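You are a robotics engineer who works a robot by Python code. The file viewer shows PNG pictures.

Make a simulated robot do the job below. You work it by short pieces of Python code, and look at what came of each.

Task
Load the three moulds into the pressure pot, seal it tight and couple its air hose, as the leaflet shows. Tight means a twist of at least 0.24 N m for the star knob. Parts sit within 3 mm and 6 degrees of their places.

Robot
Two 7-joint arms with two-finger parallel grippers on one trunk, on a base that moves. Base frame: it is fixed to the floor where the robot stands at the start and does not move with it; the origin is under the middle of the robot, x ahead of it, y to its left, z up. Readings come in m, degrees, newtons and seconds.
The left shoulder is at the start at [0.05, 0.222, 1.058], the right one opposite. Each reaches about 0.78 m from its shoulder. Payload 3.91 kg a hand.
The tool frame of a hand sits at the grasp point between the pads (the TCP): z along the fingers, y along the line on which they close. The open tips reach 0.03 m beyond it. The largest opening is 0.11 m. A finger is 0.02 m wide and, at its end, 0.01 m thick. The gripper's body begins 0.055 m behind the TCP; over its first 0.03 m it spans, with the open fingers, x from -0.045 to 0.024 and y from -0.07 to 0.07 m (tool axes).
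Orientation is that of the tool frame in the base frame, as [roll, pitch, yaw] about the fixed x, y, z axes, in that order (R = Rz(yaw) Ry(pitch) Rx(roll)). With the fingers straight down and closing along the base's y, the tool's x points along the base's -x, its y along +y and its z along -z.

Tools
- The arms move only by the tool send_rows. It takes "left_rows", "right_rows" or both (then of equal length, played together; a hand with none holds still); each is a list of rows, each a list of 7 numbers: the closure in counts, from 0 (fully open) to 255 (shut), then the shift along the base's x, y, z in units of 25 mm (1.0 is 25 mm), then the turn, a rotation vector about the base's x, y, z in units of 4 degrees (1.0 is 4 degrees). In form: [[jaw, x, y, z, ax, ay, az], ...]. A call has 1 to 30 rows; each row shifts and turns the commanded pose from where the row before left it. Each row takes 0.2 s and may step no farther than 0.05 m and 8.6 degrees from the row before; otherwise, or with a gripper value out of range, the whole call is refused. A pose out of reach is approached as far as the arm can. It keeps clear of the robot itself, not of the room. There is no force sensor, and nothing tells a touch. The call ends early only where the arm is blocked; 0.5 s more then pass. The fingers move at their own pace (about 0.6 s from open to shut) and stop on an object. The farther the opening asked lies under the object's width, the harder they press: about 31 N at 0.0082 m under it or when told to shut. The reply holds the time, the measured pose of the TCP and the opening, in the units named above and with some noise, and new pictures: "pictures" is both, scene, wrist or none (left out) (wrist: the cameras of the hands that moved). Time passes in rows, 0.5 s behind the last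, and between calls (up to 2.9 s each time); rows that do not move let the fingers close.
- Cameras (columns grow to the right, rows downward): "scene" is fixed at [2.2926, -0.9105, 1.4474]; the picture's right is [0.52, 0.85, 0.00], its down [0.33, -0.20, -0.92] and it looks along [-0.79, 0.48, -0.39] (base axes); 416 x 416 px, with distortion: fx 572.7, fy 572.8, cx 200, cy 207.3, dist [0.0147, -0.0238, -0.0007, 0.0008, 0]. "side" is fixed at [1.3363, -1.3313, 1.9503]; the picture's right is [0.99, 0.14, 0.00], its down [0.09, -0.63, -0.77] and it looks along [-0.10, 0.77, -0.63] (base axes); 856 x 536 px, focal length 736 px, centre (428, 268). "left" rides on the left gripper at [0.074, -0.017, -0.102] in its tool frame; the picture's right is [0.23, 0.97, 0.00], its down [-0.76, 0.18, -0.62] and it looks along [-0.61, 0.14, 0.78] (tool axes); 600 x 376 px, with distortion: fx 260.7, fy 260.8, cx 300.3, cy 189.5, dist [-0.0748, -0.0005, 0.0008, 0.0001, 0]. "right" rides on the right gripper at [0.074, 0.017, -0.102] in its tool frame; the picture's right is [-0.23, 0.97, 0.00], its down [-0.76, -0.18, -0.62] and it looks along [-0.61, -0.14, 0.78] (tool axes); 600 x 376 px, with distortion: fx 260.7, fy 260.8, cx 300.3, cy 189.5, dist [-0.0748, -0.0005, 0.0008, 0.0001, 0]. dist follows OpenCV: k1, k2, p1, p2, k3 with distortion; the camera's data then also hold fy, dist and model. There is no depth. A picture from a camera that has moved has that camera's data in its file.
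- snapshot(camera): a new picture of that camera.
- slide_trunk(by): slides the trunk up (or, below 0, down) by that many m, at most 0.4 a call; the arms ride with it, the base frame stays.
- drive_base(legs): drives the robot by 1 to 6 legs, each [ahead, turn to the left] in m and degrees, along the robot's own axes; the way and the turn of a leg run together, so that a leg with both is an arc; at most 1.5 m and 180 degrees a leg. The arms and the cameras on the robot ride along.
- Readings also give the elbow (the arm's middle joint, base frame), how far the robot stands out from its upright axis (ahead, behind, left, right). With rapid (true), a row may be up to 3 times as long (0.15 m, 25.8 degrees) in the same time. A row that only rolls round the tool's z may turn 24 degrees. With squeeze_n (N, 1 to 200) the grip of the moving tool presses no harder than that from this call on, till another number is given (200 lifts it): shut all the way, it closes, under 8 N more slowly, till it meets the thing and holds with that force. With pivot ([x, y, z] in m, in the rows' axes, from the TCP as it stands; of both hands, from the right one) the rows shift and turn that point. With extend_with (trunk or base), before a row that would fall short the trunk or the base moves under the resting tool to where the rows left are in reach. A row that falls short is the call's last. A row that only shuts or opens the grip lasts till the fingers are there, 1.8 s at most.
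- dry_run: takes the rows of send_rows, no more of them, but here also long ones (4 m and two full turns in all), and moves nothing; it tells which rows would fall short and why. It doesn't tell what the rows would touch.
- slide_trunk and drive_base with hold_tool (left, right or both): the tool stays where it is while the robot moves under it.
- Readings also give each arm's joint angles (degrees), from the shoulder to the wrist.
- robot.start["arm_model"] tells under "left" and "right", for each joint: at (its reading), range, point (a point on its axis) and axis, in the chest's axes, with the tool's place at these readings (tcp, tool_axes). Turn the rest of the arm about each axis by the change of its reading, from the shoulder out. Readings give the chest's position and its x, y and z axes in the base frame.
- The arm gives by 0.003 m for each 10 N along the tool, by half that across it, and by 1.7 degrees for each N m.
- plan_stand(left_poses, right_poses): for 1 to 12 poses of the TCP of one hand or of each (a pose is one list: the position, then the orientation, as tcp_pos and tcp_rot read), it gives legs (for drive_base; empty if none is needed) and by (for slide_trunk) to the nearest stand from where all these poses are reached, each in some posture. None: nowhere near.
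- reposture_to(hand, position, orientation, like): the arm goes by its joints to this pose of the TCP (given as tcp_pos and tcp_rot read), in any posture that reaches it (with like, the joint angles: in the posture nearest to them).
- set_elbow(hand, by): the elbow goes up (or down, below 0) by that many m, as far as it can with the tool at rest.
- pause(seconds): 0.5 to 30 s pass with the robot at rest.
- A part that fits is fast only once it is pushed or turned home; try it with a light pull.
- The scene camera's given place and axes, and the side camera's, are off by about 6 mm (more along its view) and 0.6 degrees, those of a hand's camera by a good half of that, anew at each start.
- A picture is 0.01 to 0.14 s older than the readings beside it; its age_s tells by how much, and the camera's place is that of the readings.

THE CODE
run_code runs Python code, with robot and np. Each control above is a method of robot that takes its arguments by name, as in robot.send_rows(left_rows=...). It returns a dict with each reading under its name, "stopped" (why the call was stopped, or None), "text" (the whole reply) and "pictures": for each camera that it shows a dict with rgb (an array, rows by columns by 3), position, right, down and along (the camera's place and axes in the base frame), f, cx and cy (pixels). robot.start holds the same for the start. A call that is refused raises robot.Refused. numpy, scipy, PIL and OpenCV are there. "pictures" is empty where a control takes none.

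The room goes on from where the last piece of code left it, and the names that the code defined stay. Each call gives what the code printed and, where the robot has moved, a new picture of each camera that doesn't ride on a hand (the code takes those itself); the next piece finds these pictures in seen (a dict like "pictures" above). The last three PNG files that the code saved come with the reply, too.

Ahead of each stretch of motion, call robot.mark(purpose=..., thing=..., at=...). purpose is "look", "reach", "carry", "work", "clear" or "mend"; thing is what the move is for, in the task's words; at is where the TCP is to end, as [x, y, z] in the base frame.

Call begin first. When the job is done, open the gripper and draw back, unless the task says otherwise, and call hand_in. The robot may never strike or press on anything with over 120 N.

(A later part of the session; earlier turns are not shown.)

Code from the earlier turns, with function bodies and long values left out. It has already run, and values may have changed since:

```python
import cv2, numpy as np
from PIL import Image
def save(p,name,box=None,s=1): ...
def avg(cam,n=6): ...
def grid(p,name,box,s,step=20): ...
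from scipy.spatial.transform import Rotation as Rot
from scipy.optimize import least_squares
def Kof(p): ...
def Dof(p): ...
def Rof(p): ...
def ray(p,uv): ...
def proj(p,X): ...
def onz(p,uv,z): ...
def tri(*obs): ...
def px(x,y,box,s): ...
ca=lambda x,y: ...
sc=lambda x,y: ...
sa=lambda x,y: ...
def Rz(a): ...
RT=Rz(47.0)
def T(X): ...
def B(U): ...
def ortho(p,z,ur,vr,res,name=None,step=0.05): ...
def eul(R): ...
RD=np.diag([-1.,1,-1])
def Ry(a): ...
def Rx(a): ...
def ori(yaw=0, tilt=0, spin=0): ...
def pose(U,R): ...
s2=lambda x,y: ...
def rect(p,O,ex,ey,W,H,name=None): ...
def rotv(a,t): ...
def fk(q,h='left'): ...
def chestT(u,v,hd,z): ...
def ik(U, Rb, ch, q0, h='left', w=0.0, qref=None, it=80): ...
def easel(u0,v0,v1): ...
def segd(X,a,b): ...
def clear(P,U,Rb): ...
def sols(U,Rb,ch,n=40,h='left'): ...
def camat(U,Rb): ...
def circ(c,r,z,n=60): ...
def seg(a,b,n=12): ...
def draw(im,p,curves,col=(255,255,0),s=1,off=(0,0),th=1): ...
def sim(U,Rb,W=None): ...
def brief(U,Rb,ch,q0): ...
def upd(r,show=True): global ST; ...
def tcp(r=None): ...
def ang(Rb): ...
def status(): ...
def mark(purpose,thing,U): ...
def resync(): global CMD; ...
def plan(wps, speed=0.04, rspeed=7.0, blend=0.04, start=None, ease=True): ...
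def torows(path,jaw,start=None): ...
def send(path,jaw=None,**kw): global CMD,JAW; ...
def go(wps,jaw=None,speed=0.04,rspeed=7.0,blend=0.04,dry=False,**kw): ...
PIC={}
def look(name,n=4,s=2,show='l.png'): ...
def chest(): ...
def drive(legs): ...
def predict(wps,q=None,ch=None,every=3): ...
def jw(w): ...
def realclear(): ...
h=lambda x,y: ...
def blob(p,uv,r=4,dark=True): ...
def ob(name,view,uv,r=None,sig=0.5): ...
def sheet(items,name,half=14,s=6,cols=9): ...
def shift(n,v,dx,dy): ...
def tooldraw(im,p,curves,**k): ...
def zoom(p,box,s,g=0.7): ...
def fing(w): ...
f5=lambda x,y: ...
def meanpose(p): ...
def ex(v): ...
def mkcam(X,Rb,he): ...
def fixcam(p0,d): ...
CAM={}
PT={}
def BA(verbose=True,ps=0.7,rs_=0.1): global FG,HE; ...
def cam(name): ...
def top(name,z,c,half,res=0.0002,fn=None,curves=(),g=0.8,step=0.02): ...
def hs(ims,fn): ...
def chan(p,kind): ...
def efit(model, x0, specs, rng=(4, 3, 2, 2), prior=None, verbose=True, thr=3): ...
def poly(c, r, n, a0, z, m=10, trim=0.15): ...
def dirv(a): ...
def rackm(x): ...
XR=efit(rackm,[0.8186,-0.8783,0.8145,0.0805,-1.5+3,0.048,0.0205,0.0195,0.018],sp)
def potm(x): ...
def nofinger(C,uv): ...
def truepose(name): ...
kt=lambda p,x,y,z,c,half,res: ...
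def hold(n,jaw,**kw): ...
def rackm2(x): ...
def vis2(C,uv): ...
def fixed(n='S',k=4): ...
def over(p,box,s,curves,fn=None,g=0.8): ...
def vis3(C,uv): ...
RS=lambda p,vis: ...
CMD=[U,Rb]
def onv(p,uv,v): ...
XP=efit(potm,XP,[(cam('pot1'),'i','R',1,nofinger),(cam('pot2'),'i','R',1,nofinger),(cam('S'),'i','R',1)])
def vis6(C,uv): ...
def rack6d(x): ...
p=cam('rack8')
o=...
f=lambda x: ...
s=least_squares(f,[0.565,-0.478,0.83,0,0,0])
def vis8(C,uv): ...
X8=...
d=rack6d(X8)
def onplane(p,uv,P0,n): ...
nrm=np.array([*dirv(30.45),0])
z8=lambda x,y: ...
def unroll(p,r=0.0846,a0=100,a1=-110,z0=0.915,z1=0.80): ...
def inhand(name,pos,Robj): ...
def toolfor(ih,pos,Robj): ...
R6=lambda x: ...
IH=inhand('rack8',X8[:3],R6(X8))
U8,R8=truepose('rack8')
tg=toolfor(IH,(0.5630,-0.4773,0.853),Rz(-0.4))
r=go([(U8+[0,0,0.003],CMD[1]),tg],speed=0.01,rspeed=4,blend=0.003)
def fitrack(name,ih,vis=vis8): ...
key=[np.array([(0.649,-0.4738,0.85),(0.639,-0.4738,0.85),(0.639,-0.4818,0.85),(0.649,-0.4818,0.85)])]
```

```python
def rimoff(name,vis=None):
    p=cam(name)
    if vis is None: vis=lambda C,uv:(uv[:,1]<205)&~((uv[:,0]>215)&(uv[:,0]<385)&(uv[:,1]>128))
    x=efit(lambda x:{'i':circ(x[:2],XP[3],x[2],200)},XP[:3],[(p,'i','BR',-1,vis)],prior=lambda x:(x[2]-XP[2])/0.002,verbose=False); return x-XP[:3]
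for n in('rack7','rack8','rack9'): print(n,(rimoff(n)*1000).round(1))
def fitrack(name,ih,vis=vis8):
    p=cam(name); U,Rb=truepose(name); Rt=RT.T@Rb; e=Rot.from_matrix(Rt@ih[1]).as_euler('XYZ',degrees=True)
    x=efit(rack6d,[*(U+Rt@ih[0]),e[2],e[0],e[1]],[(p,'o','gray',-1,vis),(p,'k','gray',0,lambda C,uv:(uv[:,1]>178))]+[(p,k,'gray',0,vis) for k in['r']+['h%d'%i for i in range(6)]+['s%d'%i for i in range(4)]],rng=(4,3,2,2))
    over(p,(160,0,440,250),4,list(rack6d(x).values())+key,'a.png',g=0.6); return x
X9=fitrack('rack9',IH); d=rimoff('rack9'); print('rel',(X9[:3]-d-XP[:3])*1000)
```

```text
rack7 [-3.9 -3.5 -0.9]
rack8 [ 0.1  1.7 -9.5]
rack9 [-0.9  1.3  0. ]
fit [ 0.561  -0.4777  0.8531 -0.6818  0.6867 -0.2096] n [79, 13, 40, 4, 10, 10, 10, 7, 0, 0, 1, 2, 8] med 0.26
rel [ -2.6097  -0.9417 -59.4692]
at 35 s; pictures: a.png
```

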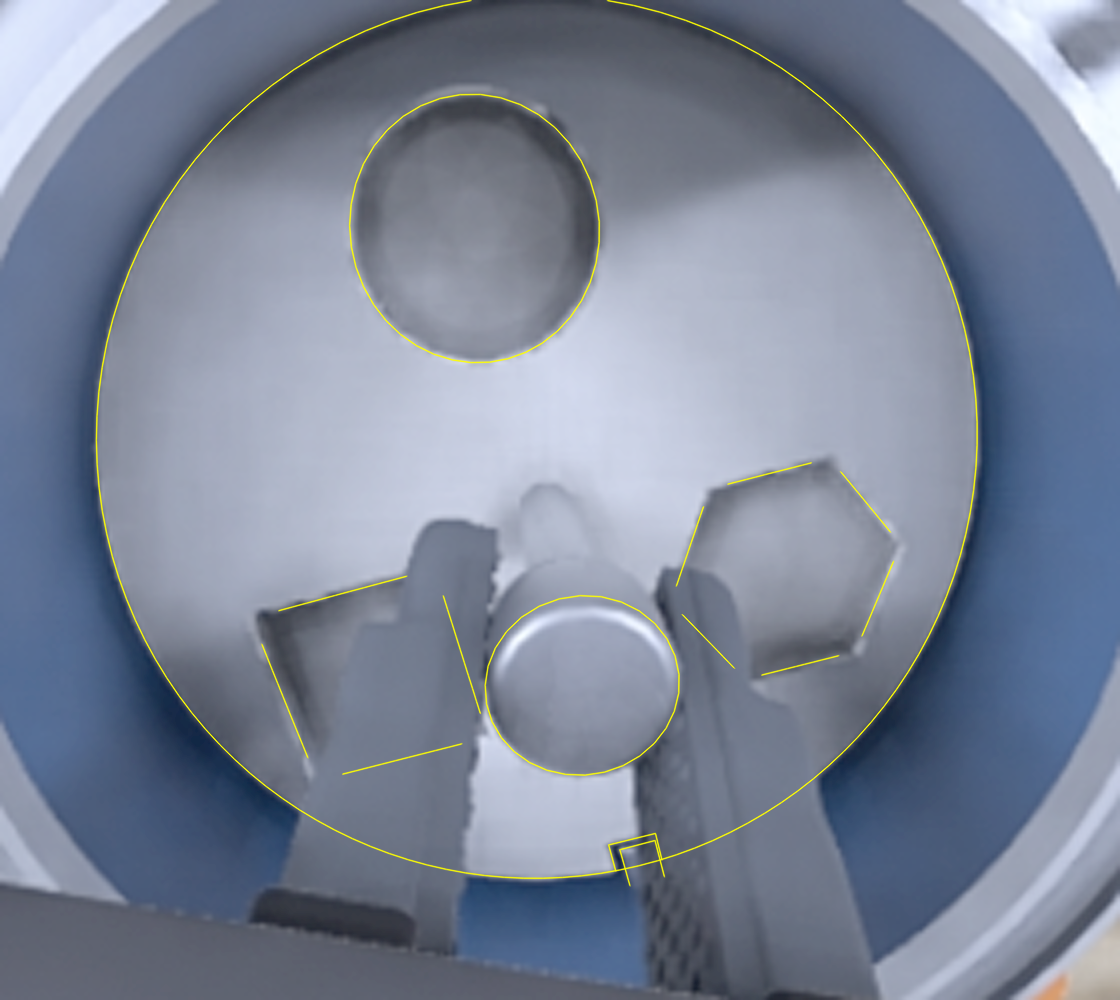

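```python
def potm2(x): return {'o':circ(x[:2],x[3],x[2],200),'b':circ(x[:2],0.0846,x[4],200)}
visP=lambda C,uv:(uv[:,1]<200)&~((uv[:,0]>215)&(uv[:,0]<385)&(uv[:,1]>128))
def nolug(C,uv):
    a=np.degrees(np.arctan2(C[:,1]-XP[1],C[:,0]-XP[0])); return np.abs((a+60)%120-60)>12
v1=lambda C,uv:nofinger(C,uv)&nolug(C,uv); v2=lambda C,uv:visP(C,uv)&nolug(C,uv)
XO=efit(potm2,[XP[0],XP[1],0.9126,0.1025,0.9025],[(cam('pot1'),'o','BR',-1,v1),(cam('pot2'),'o','BR',-1,v1),(cam('rack6'),'o','BR',-1,v2),(cam('rack7'),'o','BR',-1,v2),(cam('rack7'),'b','BR',-1,visP),(cam('rack9'),'o','BR',-1,v2),(cam('rack9'),'b','BR',-1,visP)])
cs=list(potm2(XO).values())+[circ(XP,0.0846,XP[2],200)]
Image.fromarray(np.vstack([over(cam(n),(50,0,550,250),3,cs) for n in('rack7','rack9')])).save('a.png')
def rimoff(name,vis=visP):
    p=cam(name) if isinstance(name,str) else name
    f=lambda x:potm2([XO[0]+x[0],XO[1]+x[1],XO[2]+x[2],XO[3],XO[4]+x[2]])
    return efit(f,[0,0,0],[(p,'o','BR',-1,lambda C,uv:vis(C,uv)&nolug(C,uv))],prior=lambda x:x[2]/0.001,verbose=False)
for n in('rack6','rack7','rack8','rack9'): print(n,(rimoff(n)*1000).round(1))
```

```text
fit [ 0.564  -0.4777  0.9142  0.1026  0.9039] n [120, 159, 68, 32, 53, 45, 91] med 0.13
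rack6 [ 0.9 -0.2 -0.4]
rack7 [ 0.7  0.7 -0.8]
rack8 [ 0.8  1.3 -1. ]
rack9 [-0.1  0.1 -0.1]
at 35 s; pictures: a.png
```

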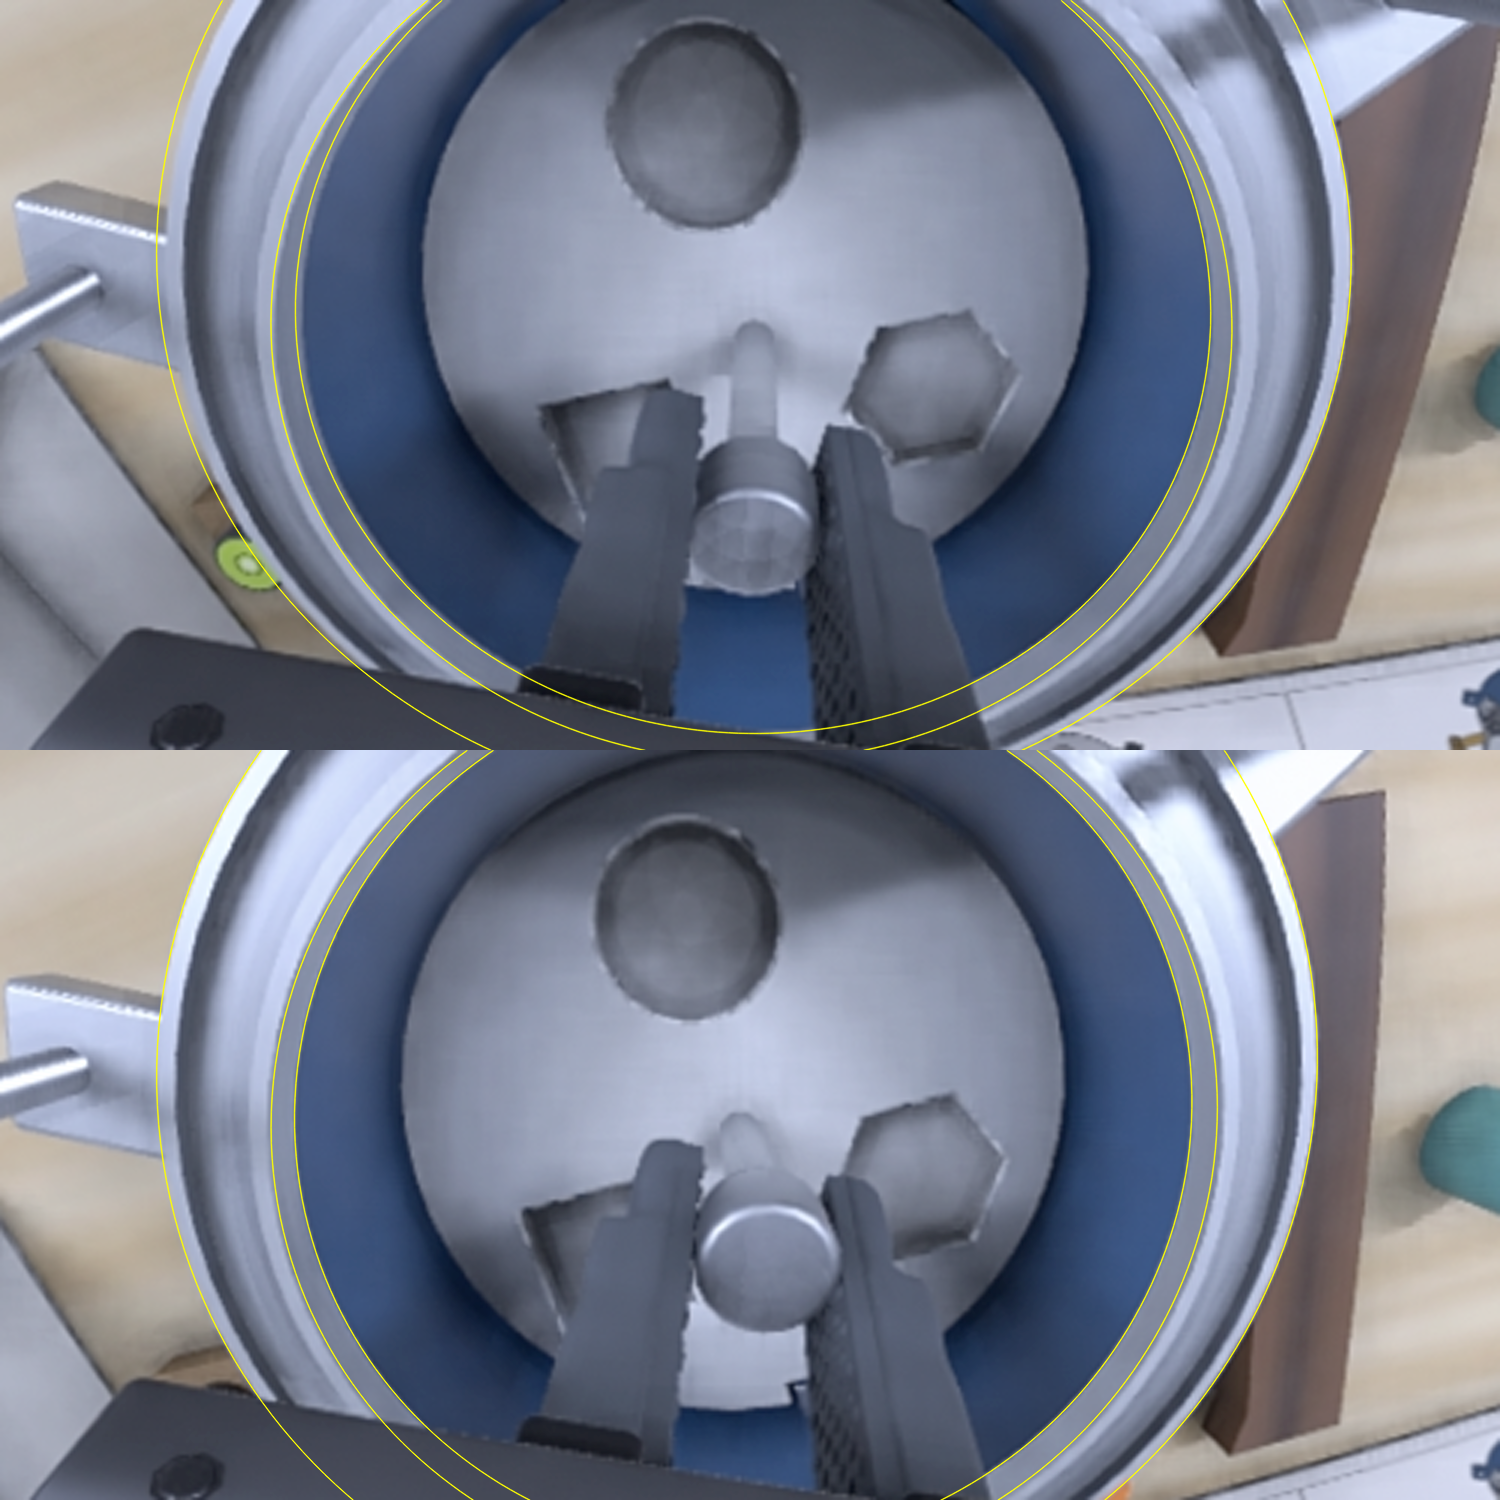

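```python
def delta(dpos,dR=np.eye(3),about=None,base=None):
    U,Rb=base or CMD; about=U if about is None else np.array(about)
    return about+dR@(U-about)+np.array(dpos),RT@dR@RT.T@Rb
IH=inhand('rack9',X9[:3],R6(X9))
w1=delta((0.001,0.001,-0.003),Rx(-0.5),X9[:3]); w2=(w1[0]+[0,0,-0.013],w1[1])
mark('carry','mould rack',w2[0]+[0,0,-0.018])
r=go([w1,w2],speed=0.007,blend=0.002)
if r: look('rack10',4,show=None); X10=fitrack('rack10',IH); print(rimoff('rack10')*1000)
```

```text
t 36.6 stopped None tcp [ 0.571  -0.4808  0.9146] yaw,tu,tv [-27.6  -10.23   6.69] w 0.0213 q [75.0, 87.9, -97.8, 105.4, -84.4, 71.9, -103.7] elb [ 0.671 -0.245  1.213]
   base [ 0.1515 -0.1687] -89.1 chest [ 0.1491 -0.1701  1.2221]
   err mm [ 0.4 -0.9 -1.5] rot [-0.1   0.15  0.02]
    ["left joints allow a turn about the tool's z of: [60.0, -270.0]"]
   cam-derived tcp [ 0.5709 -0.4807  0.9156] [-27.47 -10.2    6.78]
fit [ 0.5635 -0.4767  0.8359 -0.5355  0.1704  0.0143] n [82, 13, 40, 4, 10, 10, 10, 7, 0, 0, 1, 2, 6] med 0.26
[ 0.0108 -0.4279  0.0266]
at 37 s; pictures: scene, side, a.png
```

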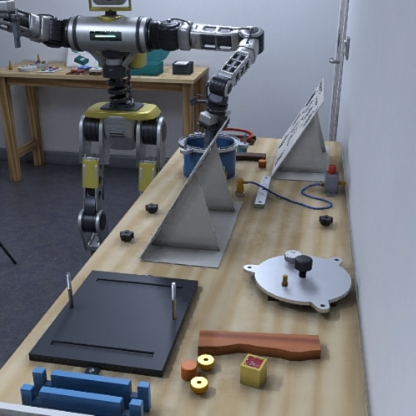

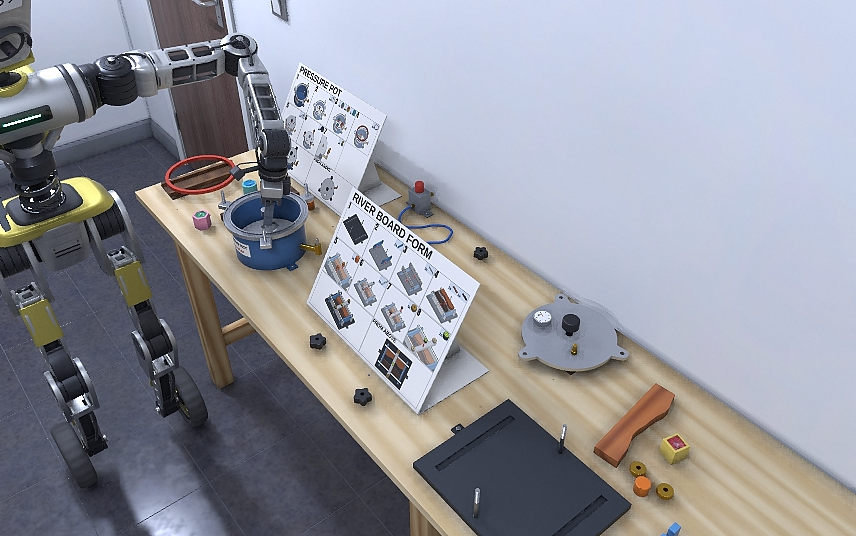

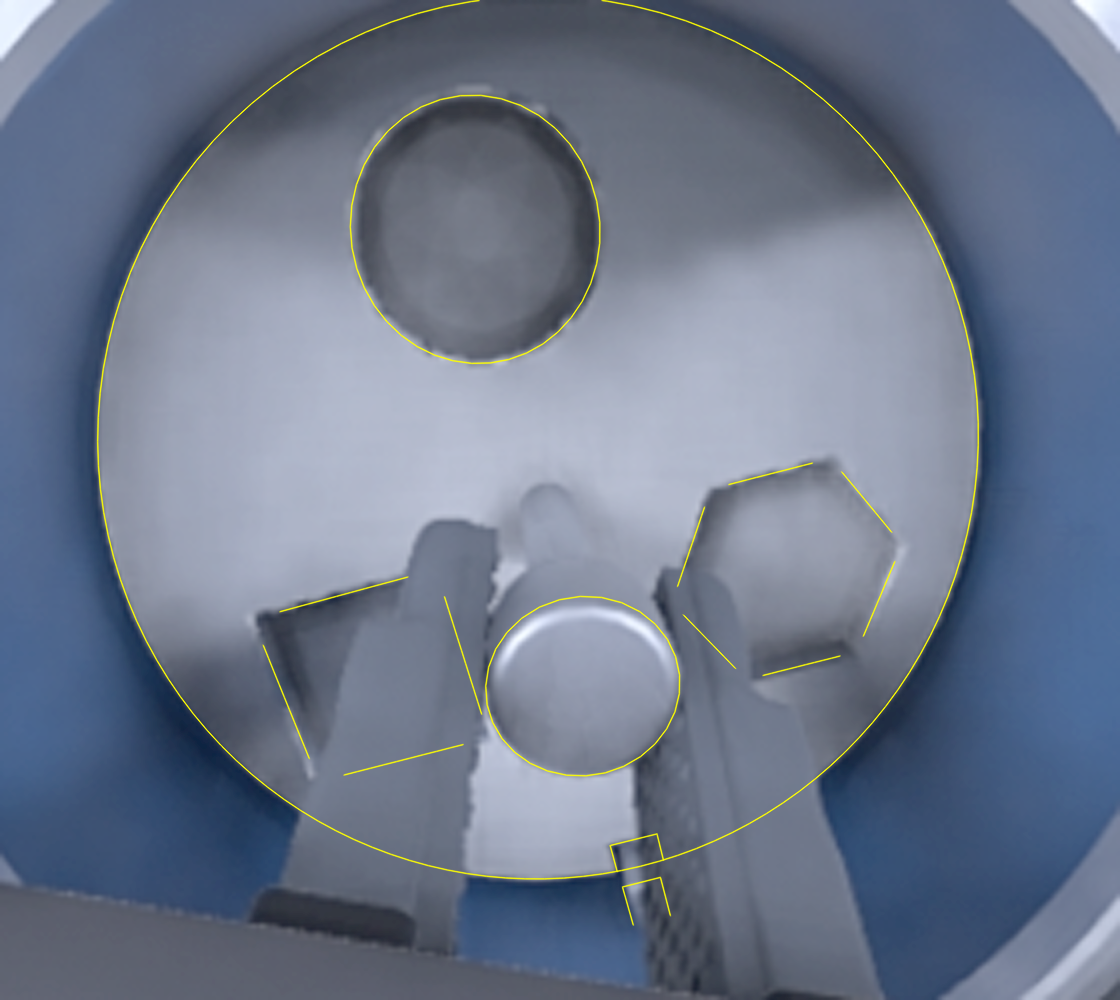

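```python
r=go([delta((-0.0002,-0.0004,-0.0185))],speed=0.007)
if r: look('rack11',4,show=None); X11=fitrack('rack11',IH); print(rimoff('rack11')*1000, inhand('rack11',X11[:3],R6(X11))[0],IH[0])
```

```text
t 37.9 stopped None tcp [ 0.5698 -0.4809  0.8976] yaw,tu,tv [-27.6  -10.19   6.55] w 0.0213 q [73.0, 86.7, -98.9, 104.2, -85.2, 68.6, -104.0] elb [ 0.669 -0.249  1.208]
   base [ 0.1515 -0.1687] -89.1 chest [ 0.1491 -0.1701  1.2221]
   err mm [-0.7 -0.5 -0. ] rot [-0.24  0.1   0.04]
    ["left joints allow a turn about the tool's z of: [60.0, -270.0]"]
   cam-derived tcp [ 0.571  -0.4807  0.8976] [-27.51 -10.17   6.73]
fit [ 0.5634 -0.477   0.8181 -0.2882 -0.0287 -0.1611] n [80, 13, 40, 4, 10, 10, 10, 7, 0, 0, 3, 2, 5] med 0.37
[ 0.228   0.3512 -1.0475] [-0.0089 -0.0015  0.0794] [-0.0084 -0.0018  0.0793]
at 38 s; pictures: scene, side, a.png
```

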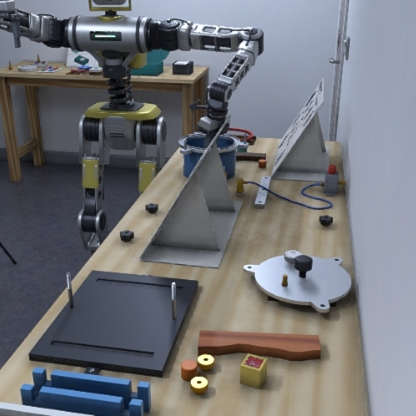

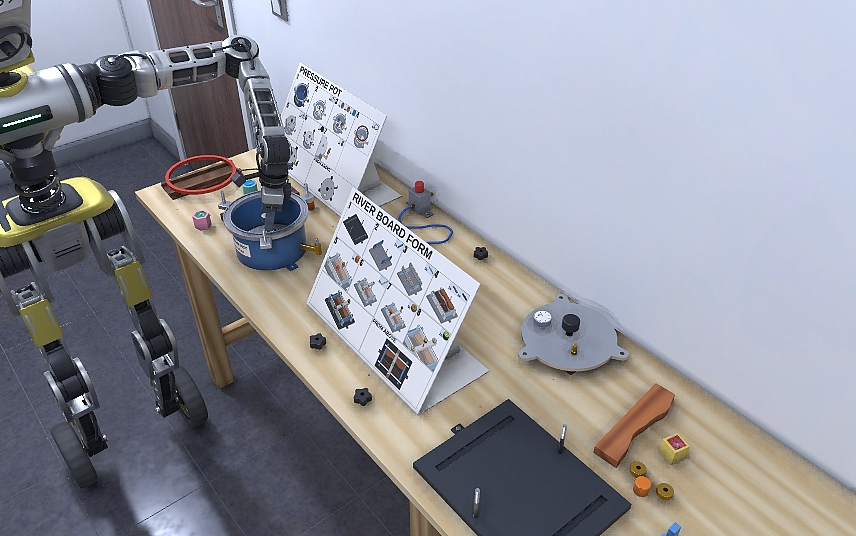

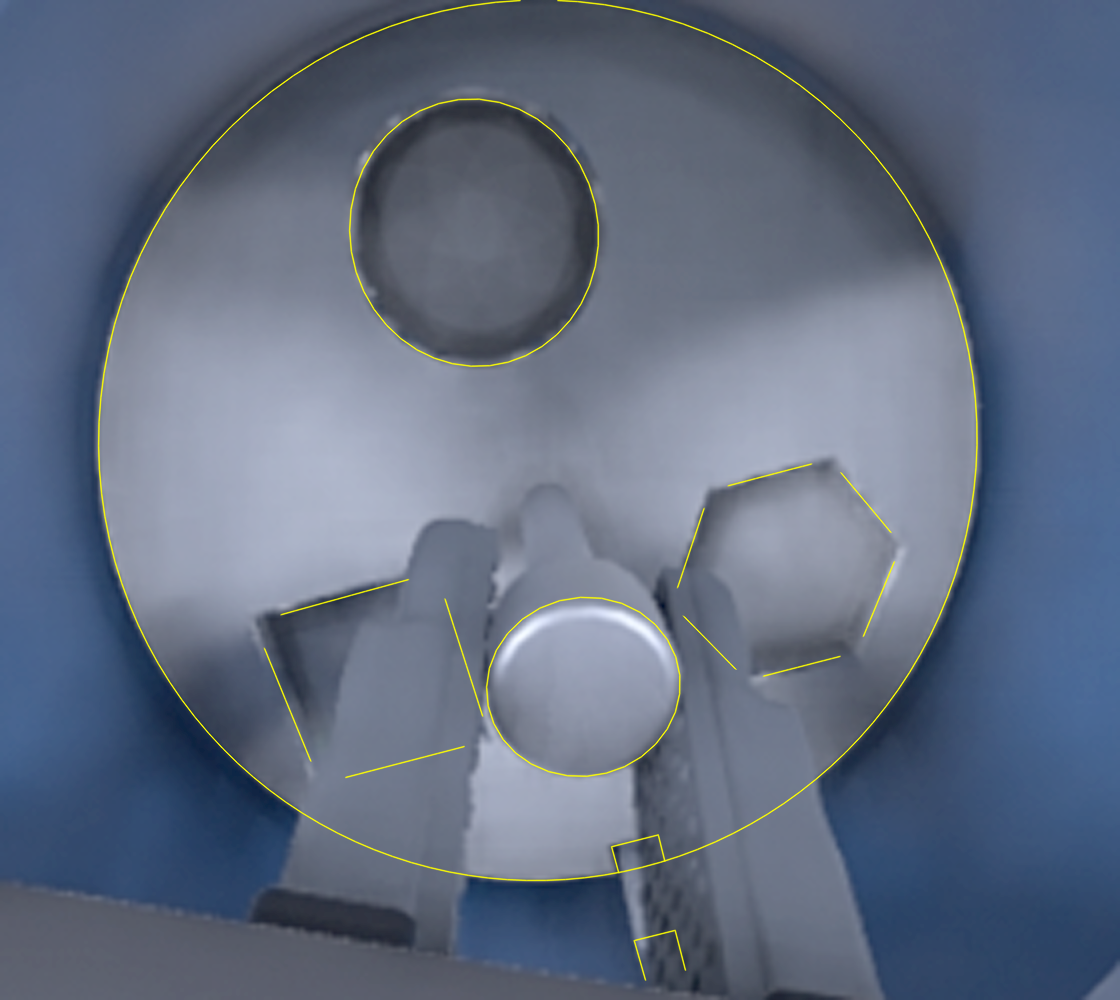

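```python
mark('clear','mould rack',(0.55,-0.478,1.0))
hold(1,jw(0.045))
r=go([delta((0.003,-0.002,0.04)),((0.56,-0.478,1.0),ori(-10))],jaw=jw(0.085),speed=0.035)
if r:
    look('rack12',6); p=cam('rack12'); d=rimoff('rack12',nofinger); print(d*1000)
    vv=lambda C,uv:(uv[:,1]>8)&~((abs(uv[:,0]-300)<16)&(uv[:,1]>60))
    X12=efit(rackm2,[0.5634,-0.477,0.819,-0.3],[(p,'o','gray',-1,vv)]+[(p,k,'gray',0,vv) for k in['r']+['h%d'%i for i in range(6)]+['s%d'%i for i in range(4)]])
    top('rack12',X12[2],X12[:2],0.1,0.00022,'a.png',curves=rackm2(X12).values(),g=0.6)
```

```text
t 38.5 stopped None tcp [ 0.5698 -0.4809  0.8977] yaw,tu,tv [-27.7  -10.13   6.44] w 0.0453 q [72.9, 86.7, -98.9, 104.2, -85.2, 68.6, -104.0] elb [ 0.667 -0.247  1.206]
   base [ 0.1515 -0.1687] -89.1 chest [ 0.149  -0.1701  1.2221]
   err mm [-0.6 -0.5  0.1] rot [-0.37  0.06 -0.04]
    ["left joints allow a turn about the tool's z of: [60.0, -270.0]"]
t 40.1 stopped None tcp [ 0.5585 -0.478   1.0002] yaw,tu,tv [-10.     0.1   -0.02] w 0.0852 q [80.3, 94.0, -87.4, 121.1, -93.1, 83.8, -73.3] elb [ 0.67  -0.215  1.223]
   base [ 0.1515 -0.1687] -89.1 chest [ 0.149  -0.1701  1.2221]
   err mm [-1.5  0.   0.2] rot [-0.02 -0.1  -0.  ]
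    ["left joints allow a turn about the tool's z of: [90.0, -240.0]"]
   cam-derived tcp [ 0.5597 -0.4781  0.9985] [-9.93  0.14  0.27]
[-0.2531  0.4826  0.1422]
fit [ 0.5626 -0.4768  0.8186 -0.6956] n [86, 35, 10, 9, 10, 10, 10, 10, 10, 10, 10, 10] med 0.37
at 40 s; pictures: scene, side, l.png, a.png
```

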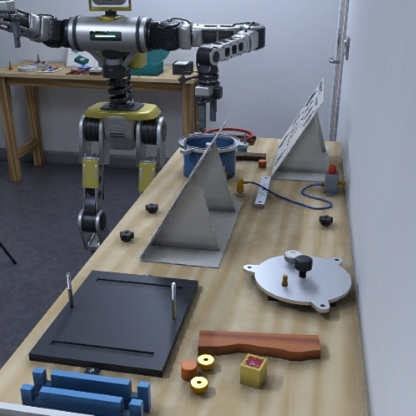

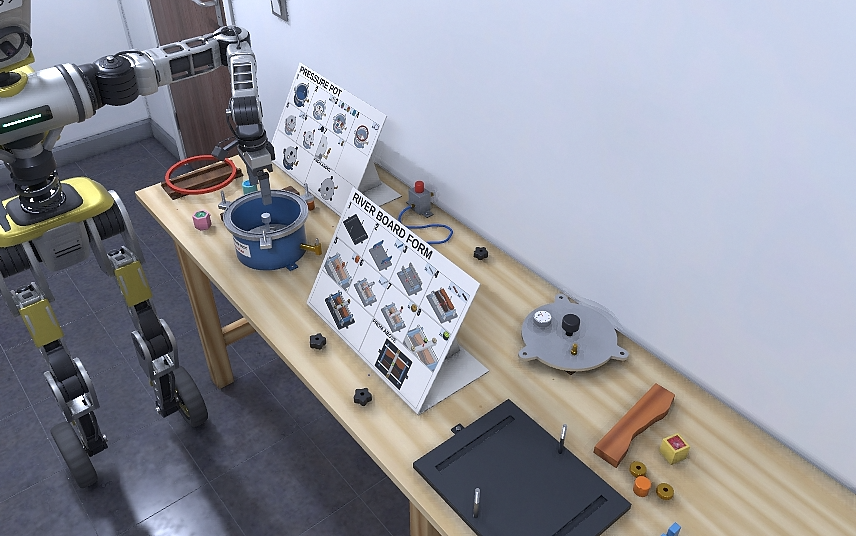

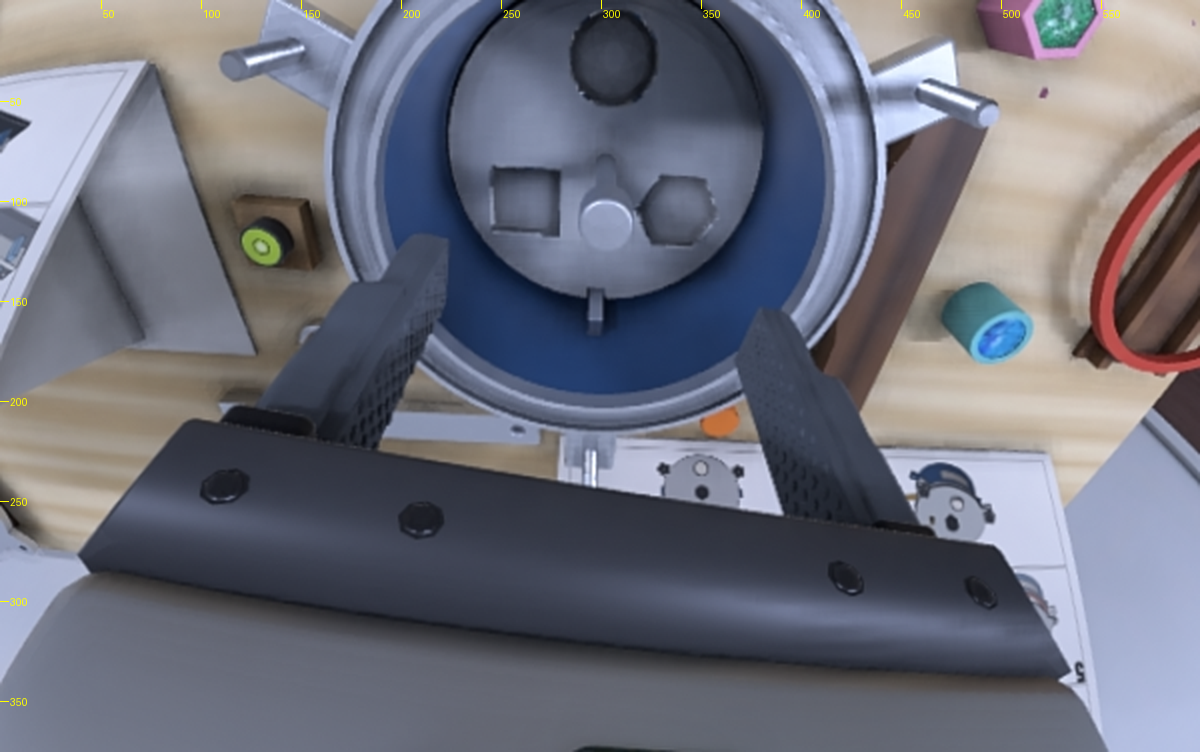

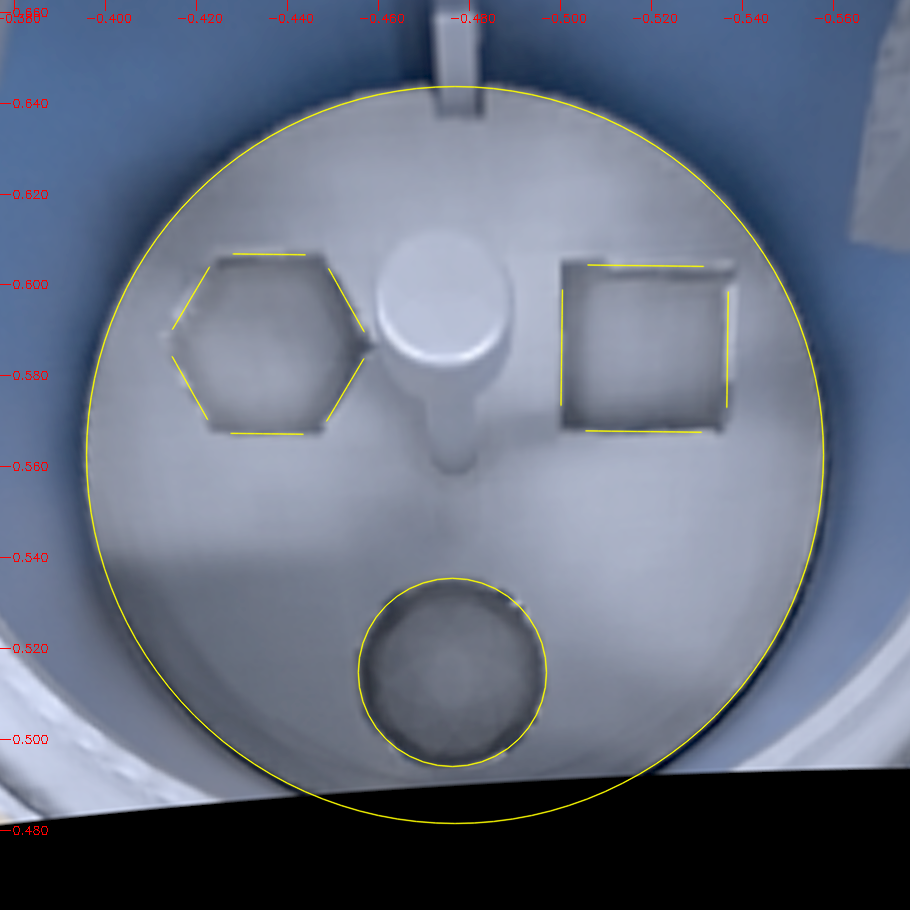

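```python
RK=np.array([0.5629,-0.4773,0.8185,-0.5])
mark('reach','yellow square mould',(0.83,-1.51,0.85))
r=go([((0.63,-0.478,1.08),ori(-5)),((0.77,-0.478,1.11),ori(0))],jaw=jw(0.075),blend=0.06)
if r and not r['stopped']:
    realclear(); drive([[1.02,0]]); look('y0',4)
```

```text
t 42.0 stopped None tcp [ 0.7688 -0.4792  1.1105] yaw,tu,tv [-0.3 -0.1  0.2] w 0.0754 q [85.3, 92.8, -69.6, 76.9, -93.3, 105.5, -107.2] elb [ 0.667 -0.216  1.227]
   base [ 0.1515 -0.1687] -89.1 chest [ 0.1484 -0.1697  1.2176]
   err mm [-1.2 -1.2  0.5] rot [ 0.2  0.1 -0.3]
    ["left joints allow a turn about the tool's z of: [60.0, -270.0]"]
fk err [ 0.1  0.7 -1.3] {'e1': (0.158, 0.145), 'e2': (0.249, 0.211), 'wall': (0.193, 0.198), 'pot': (0.225, 0.223)}
t 47.3 stopped None tcp [ 0.7794 -1.5097  1.1105] yaw,tu,tv [-0.3 -0.  -0. ] w 0.0754 q [85.3, 92.9, -69.6, 77.2, -93.4, 105.4, -107.0] elb [ 0.681 -1.252  1.223]
   base [ 0.161  -1.1998] -89.9 chest [ 0.1598 -1.2014  1.2174]
   cam-derived tcp [ 0.7803 -1.5109  1.1101] [-0.14  0.11  0.06]
at 47 s; pictures: scene, side, l.png
```

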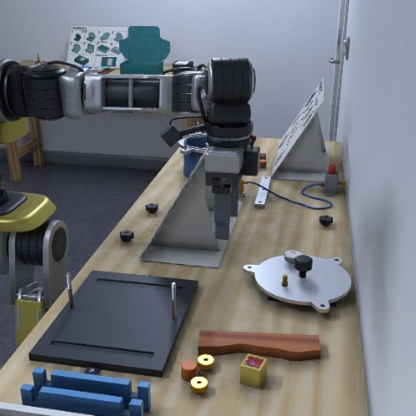

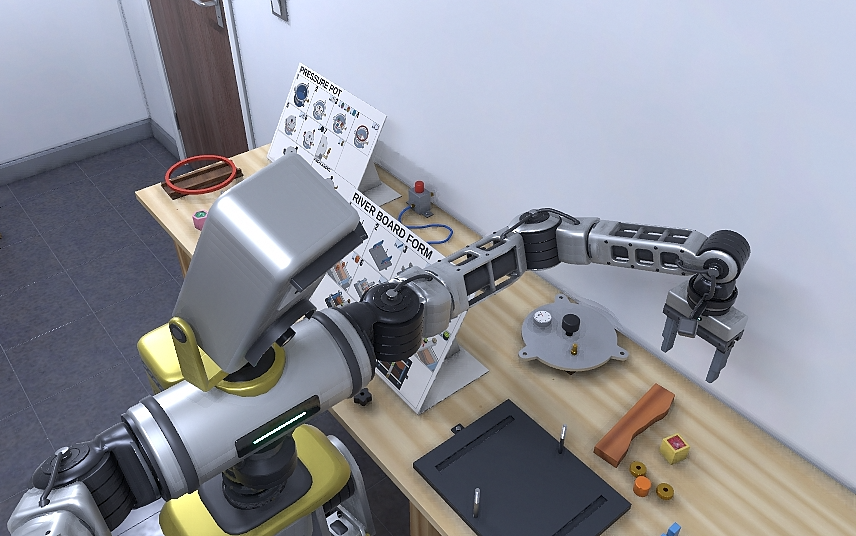

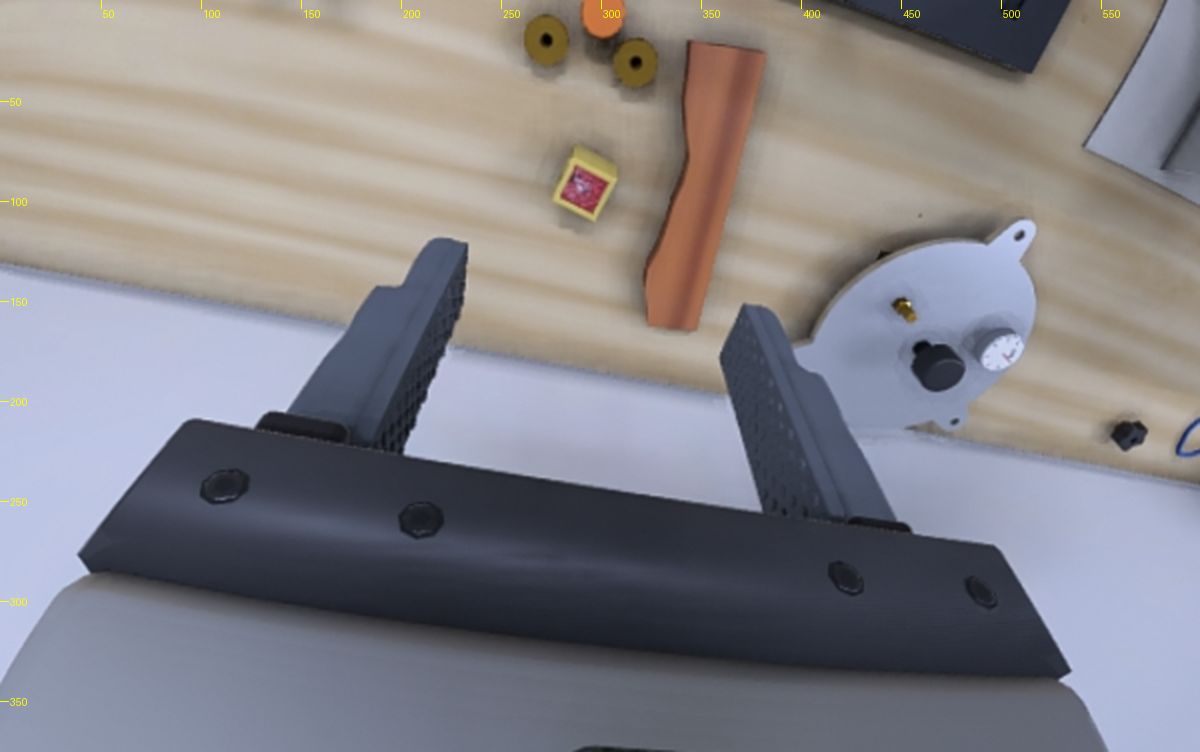

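```python
v='y0'
ob('h1',v,h(1019,235),r=5); ob('h2',v,h(954,421),r=3); ob('gauge',v,h(1000,350),sig=0.7); ob('kC',v,h(1130,438),r=2.5)
ob('n1',v,h(546,40),r=5); ob('n2',v,h(636,63),r=5); ob('n1','S',sc(1314,1154),r=4); ob('n2','S',sc(1219,1076),r=4); ob('n1','C',(199,383),r=3); ob('n2','C',(205.5,360),r=3)
BA(False); print({k:PT[k].round(4) for k in('n1','n2','h1','h2','h3')})
Sn=fixed('S'); Cn=fixed('C')
cs=[T(onz(cam(v),h(*xy),0.838)) for xy in((571,162),(617,181),(595,221),(554,201))]; print(np.array(cs))
def sqm(x): return {'s%d'%i:s for i,s in enumerate(poly(x[:2],x[3],4,x[4],x[2]))}
c=np.mean(cs,0); a=np.degrees(np.arctan2(*(cs[2]-cs[1])[1::-1])); print(c,a)
def closed(c,r,n,a0,z): 
    a=np.radians(a0)+np.pi/n+2*np.pi*np.arange(n+1)/n; R=r/np.cos(np.pi/n); return np.c_[c[0]+R*np.cos(a),c[1]+R*np.sin(a),np.full(n+1,z)]
W=[closed(c,0.017,4,a,z) for z in(0.838,0.802)]
hs([over(cam(v),(262,60,322,120),8,W),over(Sn,(645,418,705,478),8,W),over(Cn,(224,340,284,400),8,W)],'a.png')
```

```text
he [-0.65  0.4   2.64  0.31 -0.09 -0.24] sd [0.75 0.3  1.22 0.08 0.13 0.06] fg [ 9.6   1.43 29.73] rms 0.47
{'n1': array([ 0.7456, -1.5573,  0.8181]), 'n2': array([ 0.7454, -1.4975,  0.8184]), 'h1': array([ 0.7821, -1.1669,  0.8272]), 'h2': array([ 0.9739, -1.0913,  0.8267]), 'h3': array([ 0.9431, -1.2959,  0.8273])}
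[[ 0.8134 -1.5266  0.838 ]
 [ 0.8189 -1.4924  0.838 ]
 [ 0.8513 -1.501   0.838 ]
 [ 0.8433 -1.5332  0.838 ]]
[ 0.8317 -1.5133  0.838 ] -14.97874916710051
at 47 s; pictures: a.png
```

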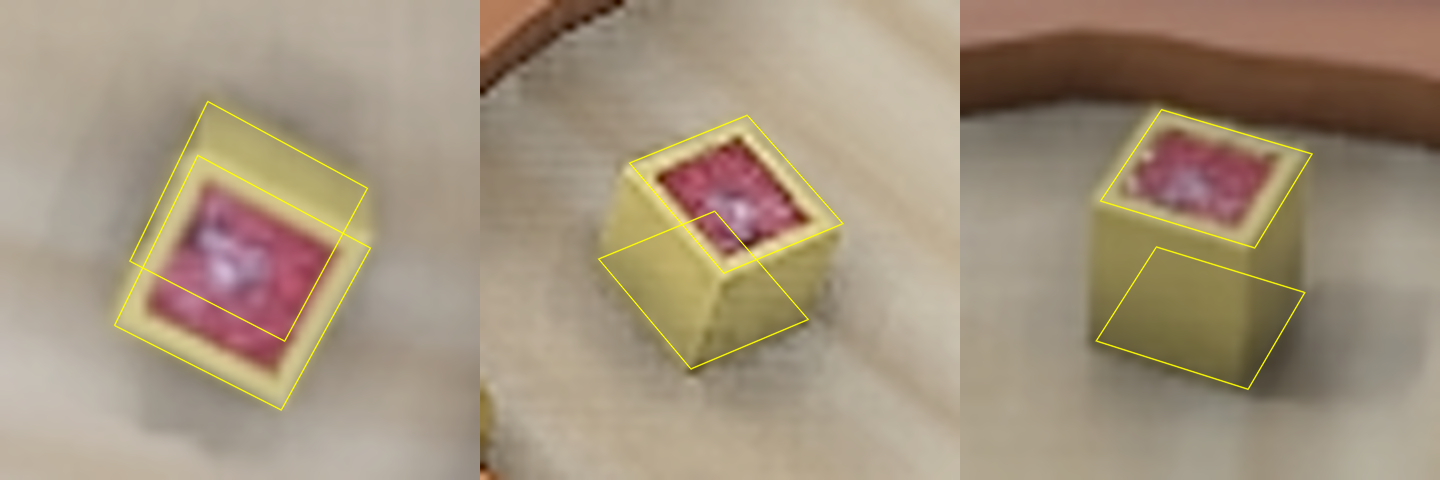

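```python
U,Rb=truepose('y0'); CMD=[U,Rb]
G=np.array([0.8315,-1.5133,0.855]); mark('reach','yellow square mould',G)
predict([(G+[0,0,0.1],ori(-14)),(G,ori(-14))],every=5)
r=go([(G+[0,0,0.11],ori(-14)),(G+[0,0,0.045],ori(-14))],jaw=jw(0.06),blend=0.05)
def rectfit(p,n,x0,rin,ch='RG',sg=-1,vis=None,fixz=None):
    m=(lambda x:{'s%d'%i:s for i,s in enumerate(poly(x[:2],x[3],n,x[4],x[2]))})
    return m
if r:
    look('y1',5)
    def ym(x): return {'s%d'%i:s for i,s in enumerate(poly(x[:2],x[3],4,x[4],x[2],trim=0.12))}
    sp=[(p,'s%d'%i,'G',1) for p in (cam('y1'),cam('y0'),Sn,Cn) for i in range(4)]
    XY=efit(ym,[0.8315,-1.5133,0.838,0.0125,-14],sp,rng=(3,2,2))
    over(cam('y1'),(240,60,360,180),7,[closed(XY,r_,4,XY[4],z) for r_,z in((XY[3],XY[2]),(0.0172,XY[2]),(0.0172,0.802))],'a.png')
```

```text
[ 0.827 -1.513  0.963] [  72.   89.  -86.   63.  -84.   78. -131.] err 0.0000 elbow [ 0.68  -1.272  1.211] {'e1': 0.757, 'e2': 0.141, 'wall': 0.125, 'pot': 0.667}
[ 0.832 -1.513  0.855] [  60.   79.  -94.   49.  -71.   61. -138.] err 0.0000 elbow [ 0.671 -1.313  1.177] {'e1': 0.793, 'e2': 0.149, 'wall': 0.12, 'pot': 0.671}
t 49.8 stopped None tcp [ 0.8306 -1.5145  0.8998] yaw,tu,tv [-14.2    0.17   0.27] w 0.0602 q [61.8, 83.7, -86.6, 56.0, -78.4, 68.2, -134.6] elb [ 0.677 -1.293  1.193]
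   base [ 0.1611 -1.2002] -89.9 chest [ 0.16   -1.2018  1.218 ]
   err mm [-0.9 -1.2 -0.2] rot [ 0.27 -0.17 -0.2 ]
    ["left joints allow a turn about the tool's z of: [30.0, -300.0]"]
   cam-derived tcp [ 0.8324 -1.5145  0.9001] [-14.01   0.13   0.3 ]
fit [  0.8304  -1.5131   0.8377   0.0133 -14.7069] n [10, 10, 10, 10, 10, 10, 10, 10, 10, 10, 10, 10, 10, 10, 10, 10] med 0.13
at 50 s; pictures: scene, side, l.png, a.png
```

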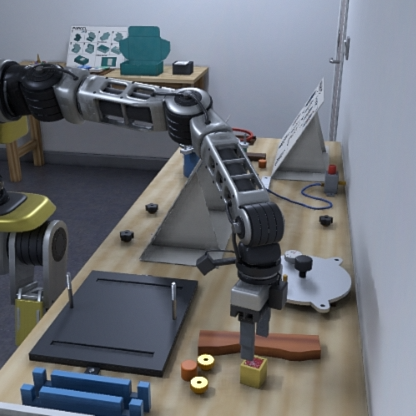

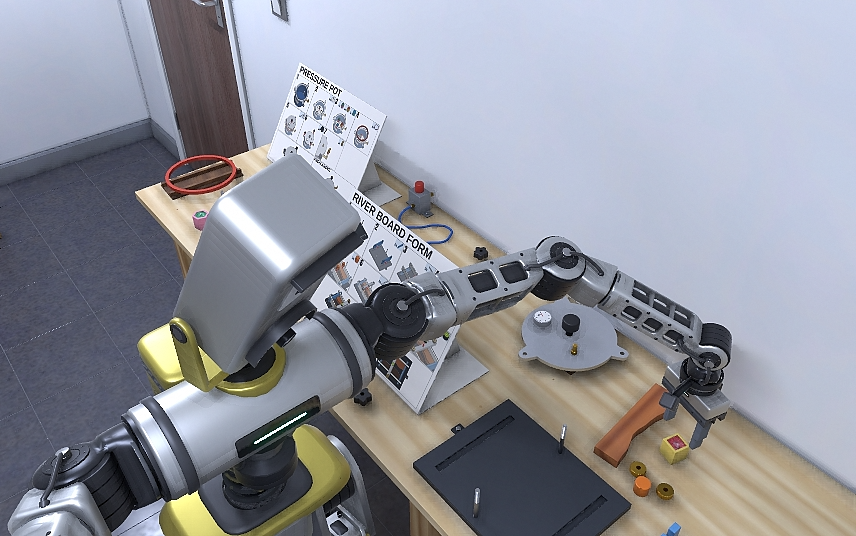

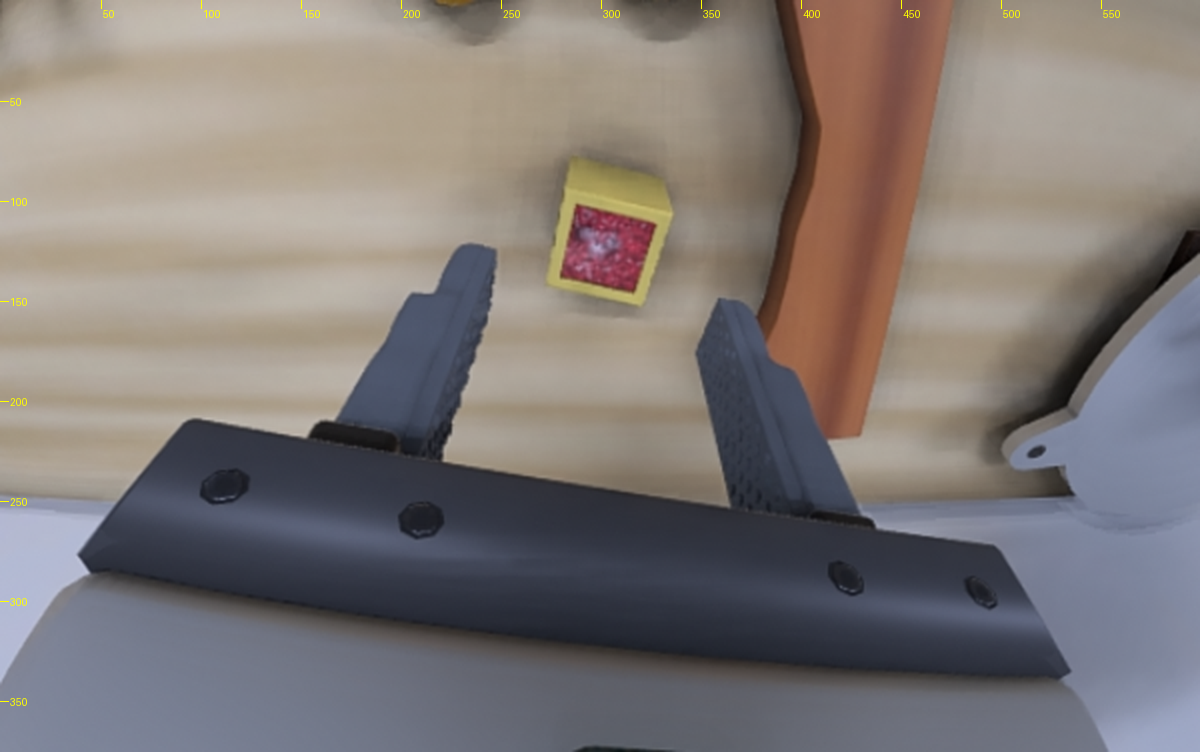

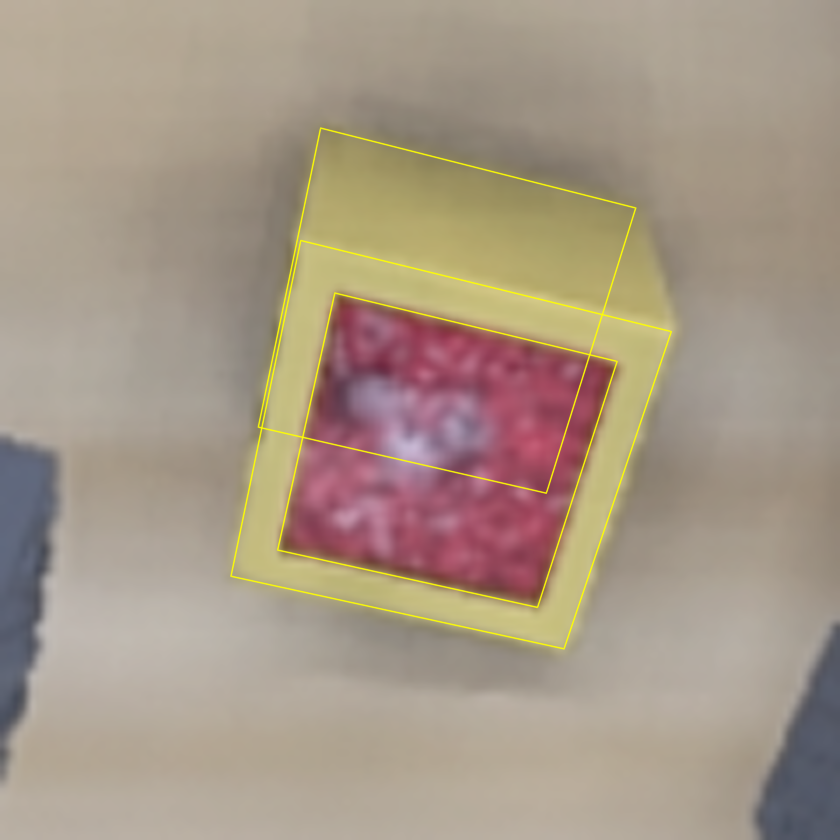

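```python
def fitmould(name,n,x0,rin,ch,sg,vis=None,rng=(4,3,2,2),fixz=None):
    p=cam(name)
    if n: m=lambda x:{'s%d'%i:s for i,s in enumerate(poly(x[:2],rin,n,x[3],x[2],trim=0.12))}; sp=[(p,'s%d'%i,ch,sg,vis) for i in range(n)]
    else: m=lambda x:{'c':circ(x[:2],rin,x[2],60)}; sp=[(p,'c',ch,sg,vis)]
    pr=lambda x:np.r_[(x[2]-x0[2])/(0.0002 if fixz else 0.002),(x[3]-x0[3])/20]
    return efit(m,x0,sp,rng=rng,prior=pr)
def colour_at(name,U,r=3):
    uv=proj(cam(name),B(U))[0].round().astype(int); return PIC[name]['rgb'][uv[1]-r:uv[1]+r+1,uv[0]-r:uv[0]+r+1].reshape(-1,3).mean(0)
x1=fitmould('y1',4,[*XY[:3],XY[4]],XY[3],'G',1,fixz=True); U,Rb=truepose('y1'); print(x1[:3]-U)
G=CMD[0]+np.r_[x1[:2]-U[:2]-0.003*dirv(-14.7),0.855-U[2]]
mark('reach','yellow square mould',G)
r=go([(G,ori(-14.6))],jaw=jw(0.05),speed=0.022)
look('y2',2,show=None); c=colour_at('y2',np.array([x1[0]+0.008,x1[1],x1[2]])); print(c)
if c[0]>1.4*c[1]:
    mark('carry','yellow square mould',(0.587,-0.519,0.865))
    r=hold(1,255)
    if 0.03<r['left_grip_width']<0.037:
        look('y3',4,show=None)
        r=go([(G+[0,0,0.06],ori(-14.6)),((0.775,-1.512,1.09),ori(-30))],blend=0.04)
        look('y4',4)
```

```text
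fit [  0.8304  -1.513    0.8378 -14.6432] n [10, 10, 10, 10] med 0.11
[-0.0011  0.0015 -0.0622]
t 51.0 stopped None tcp [ 0.8267 -1.5109  0.8552] yaw,tu,tv [-14.5    0.17   0.27] w 0.0504 q [55.8, 79.9, -88.4, 52.3, -73.9, 61.5, -137.0] elb [ 0.672 -1.305  1.178]
   base [ 0.1611 -1.2002] -89.9 chest [ 0.16   -1.2018  1.218 ]
   err mm [-0.8  0.1  0.1] rot [ 0.27 -0.17  0.1 ]
    ["left joints allow a turn about the tool's z of: [30.0, -310.0]"]
   cam-derived tcp [ 0.828  -1.5123  0.8547] [-14.55   0.12   0.37]
[117.898   59.8571  76.9592]
t 51.9 stopped None tcp [ 0.8259 -1.5106  0.8547] yaw,tu,tv [-14.5    0.17   0.27] w 0.0342 q [55.7, 80.0, -88.4, 52.5, -74.0, 61.4, -137.0] elb [ 0.674 -1.308  1.177]
   base [ 0.1611 -1.2002] -89.9 chest [ 0.16   -1.2018  1.218 ]
   err mm [-1.6  0.4 -0.4] rot [ 0.27 -0.17  0.1 ]
    ["left joints allow a turn about the tool's z of: [30.0, -310.0]"]
   cam-derived tcp [ 0.8278 -1.5118  0.8548] [-14.57   0.12   0.38]
t 53.9 stopped None tcp [ 0.7736 -1.5114  1.09  ] yaw,tu,tv [-30.1    0.07  -0.27] w 0.0342 q [74.0, 94.7, -63.9, 79.9, -90.6, 100.1, -135.2] elb [ 0.679 -1.245  1.229]
   base [ 0.1611 -1.2002] -89.9 chest [ 0.16   -1.2018  1.218 ]
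   err mm [-1.4  0.6  0. ] rot [-0.27 -0.07 -0.1 ]
    ["left joints allow a turn about the tool's z of: [30.0, -300.0]"]
   cam-derived tcp [ 0.7741 -1.5117  1.0897] [-30.03   0.09   0.01]
at 54 s; pictures: scene, side, l.png
```

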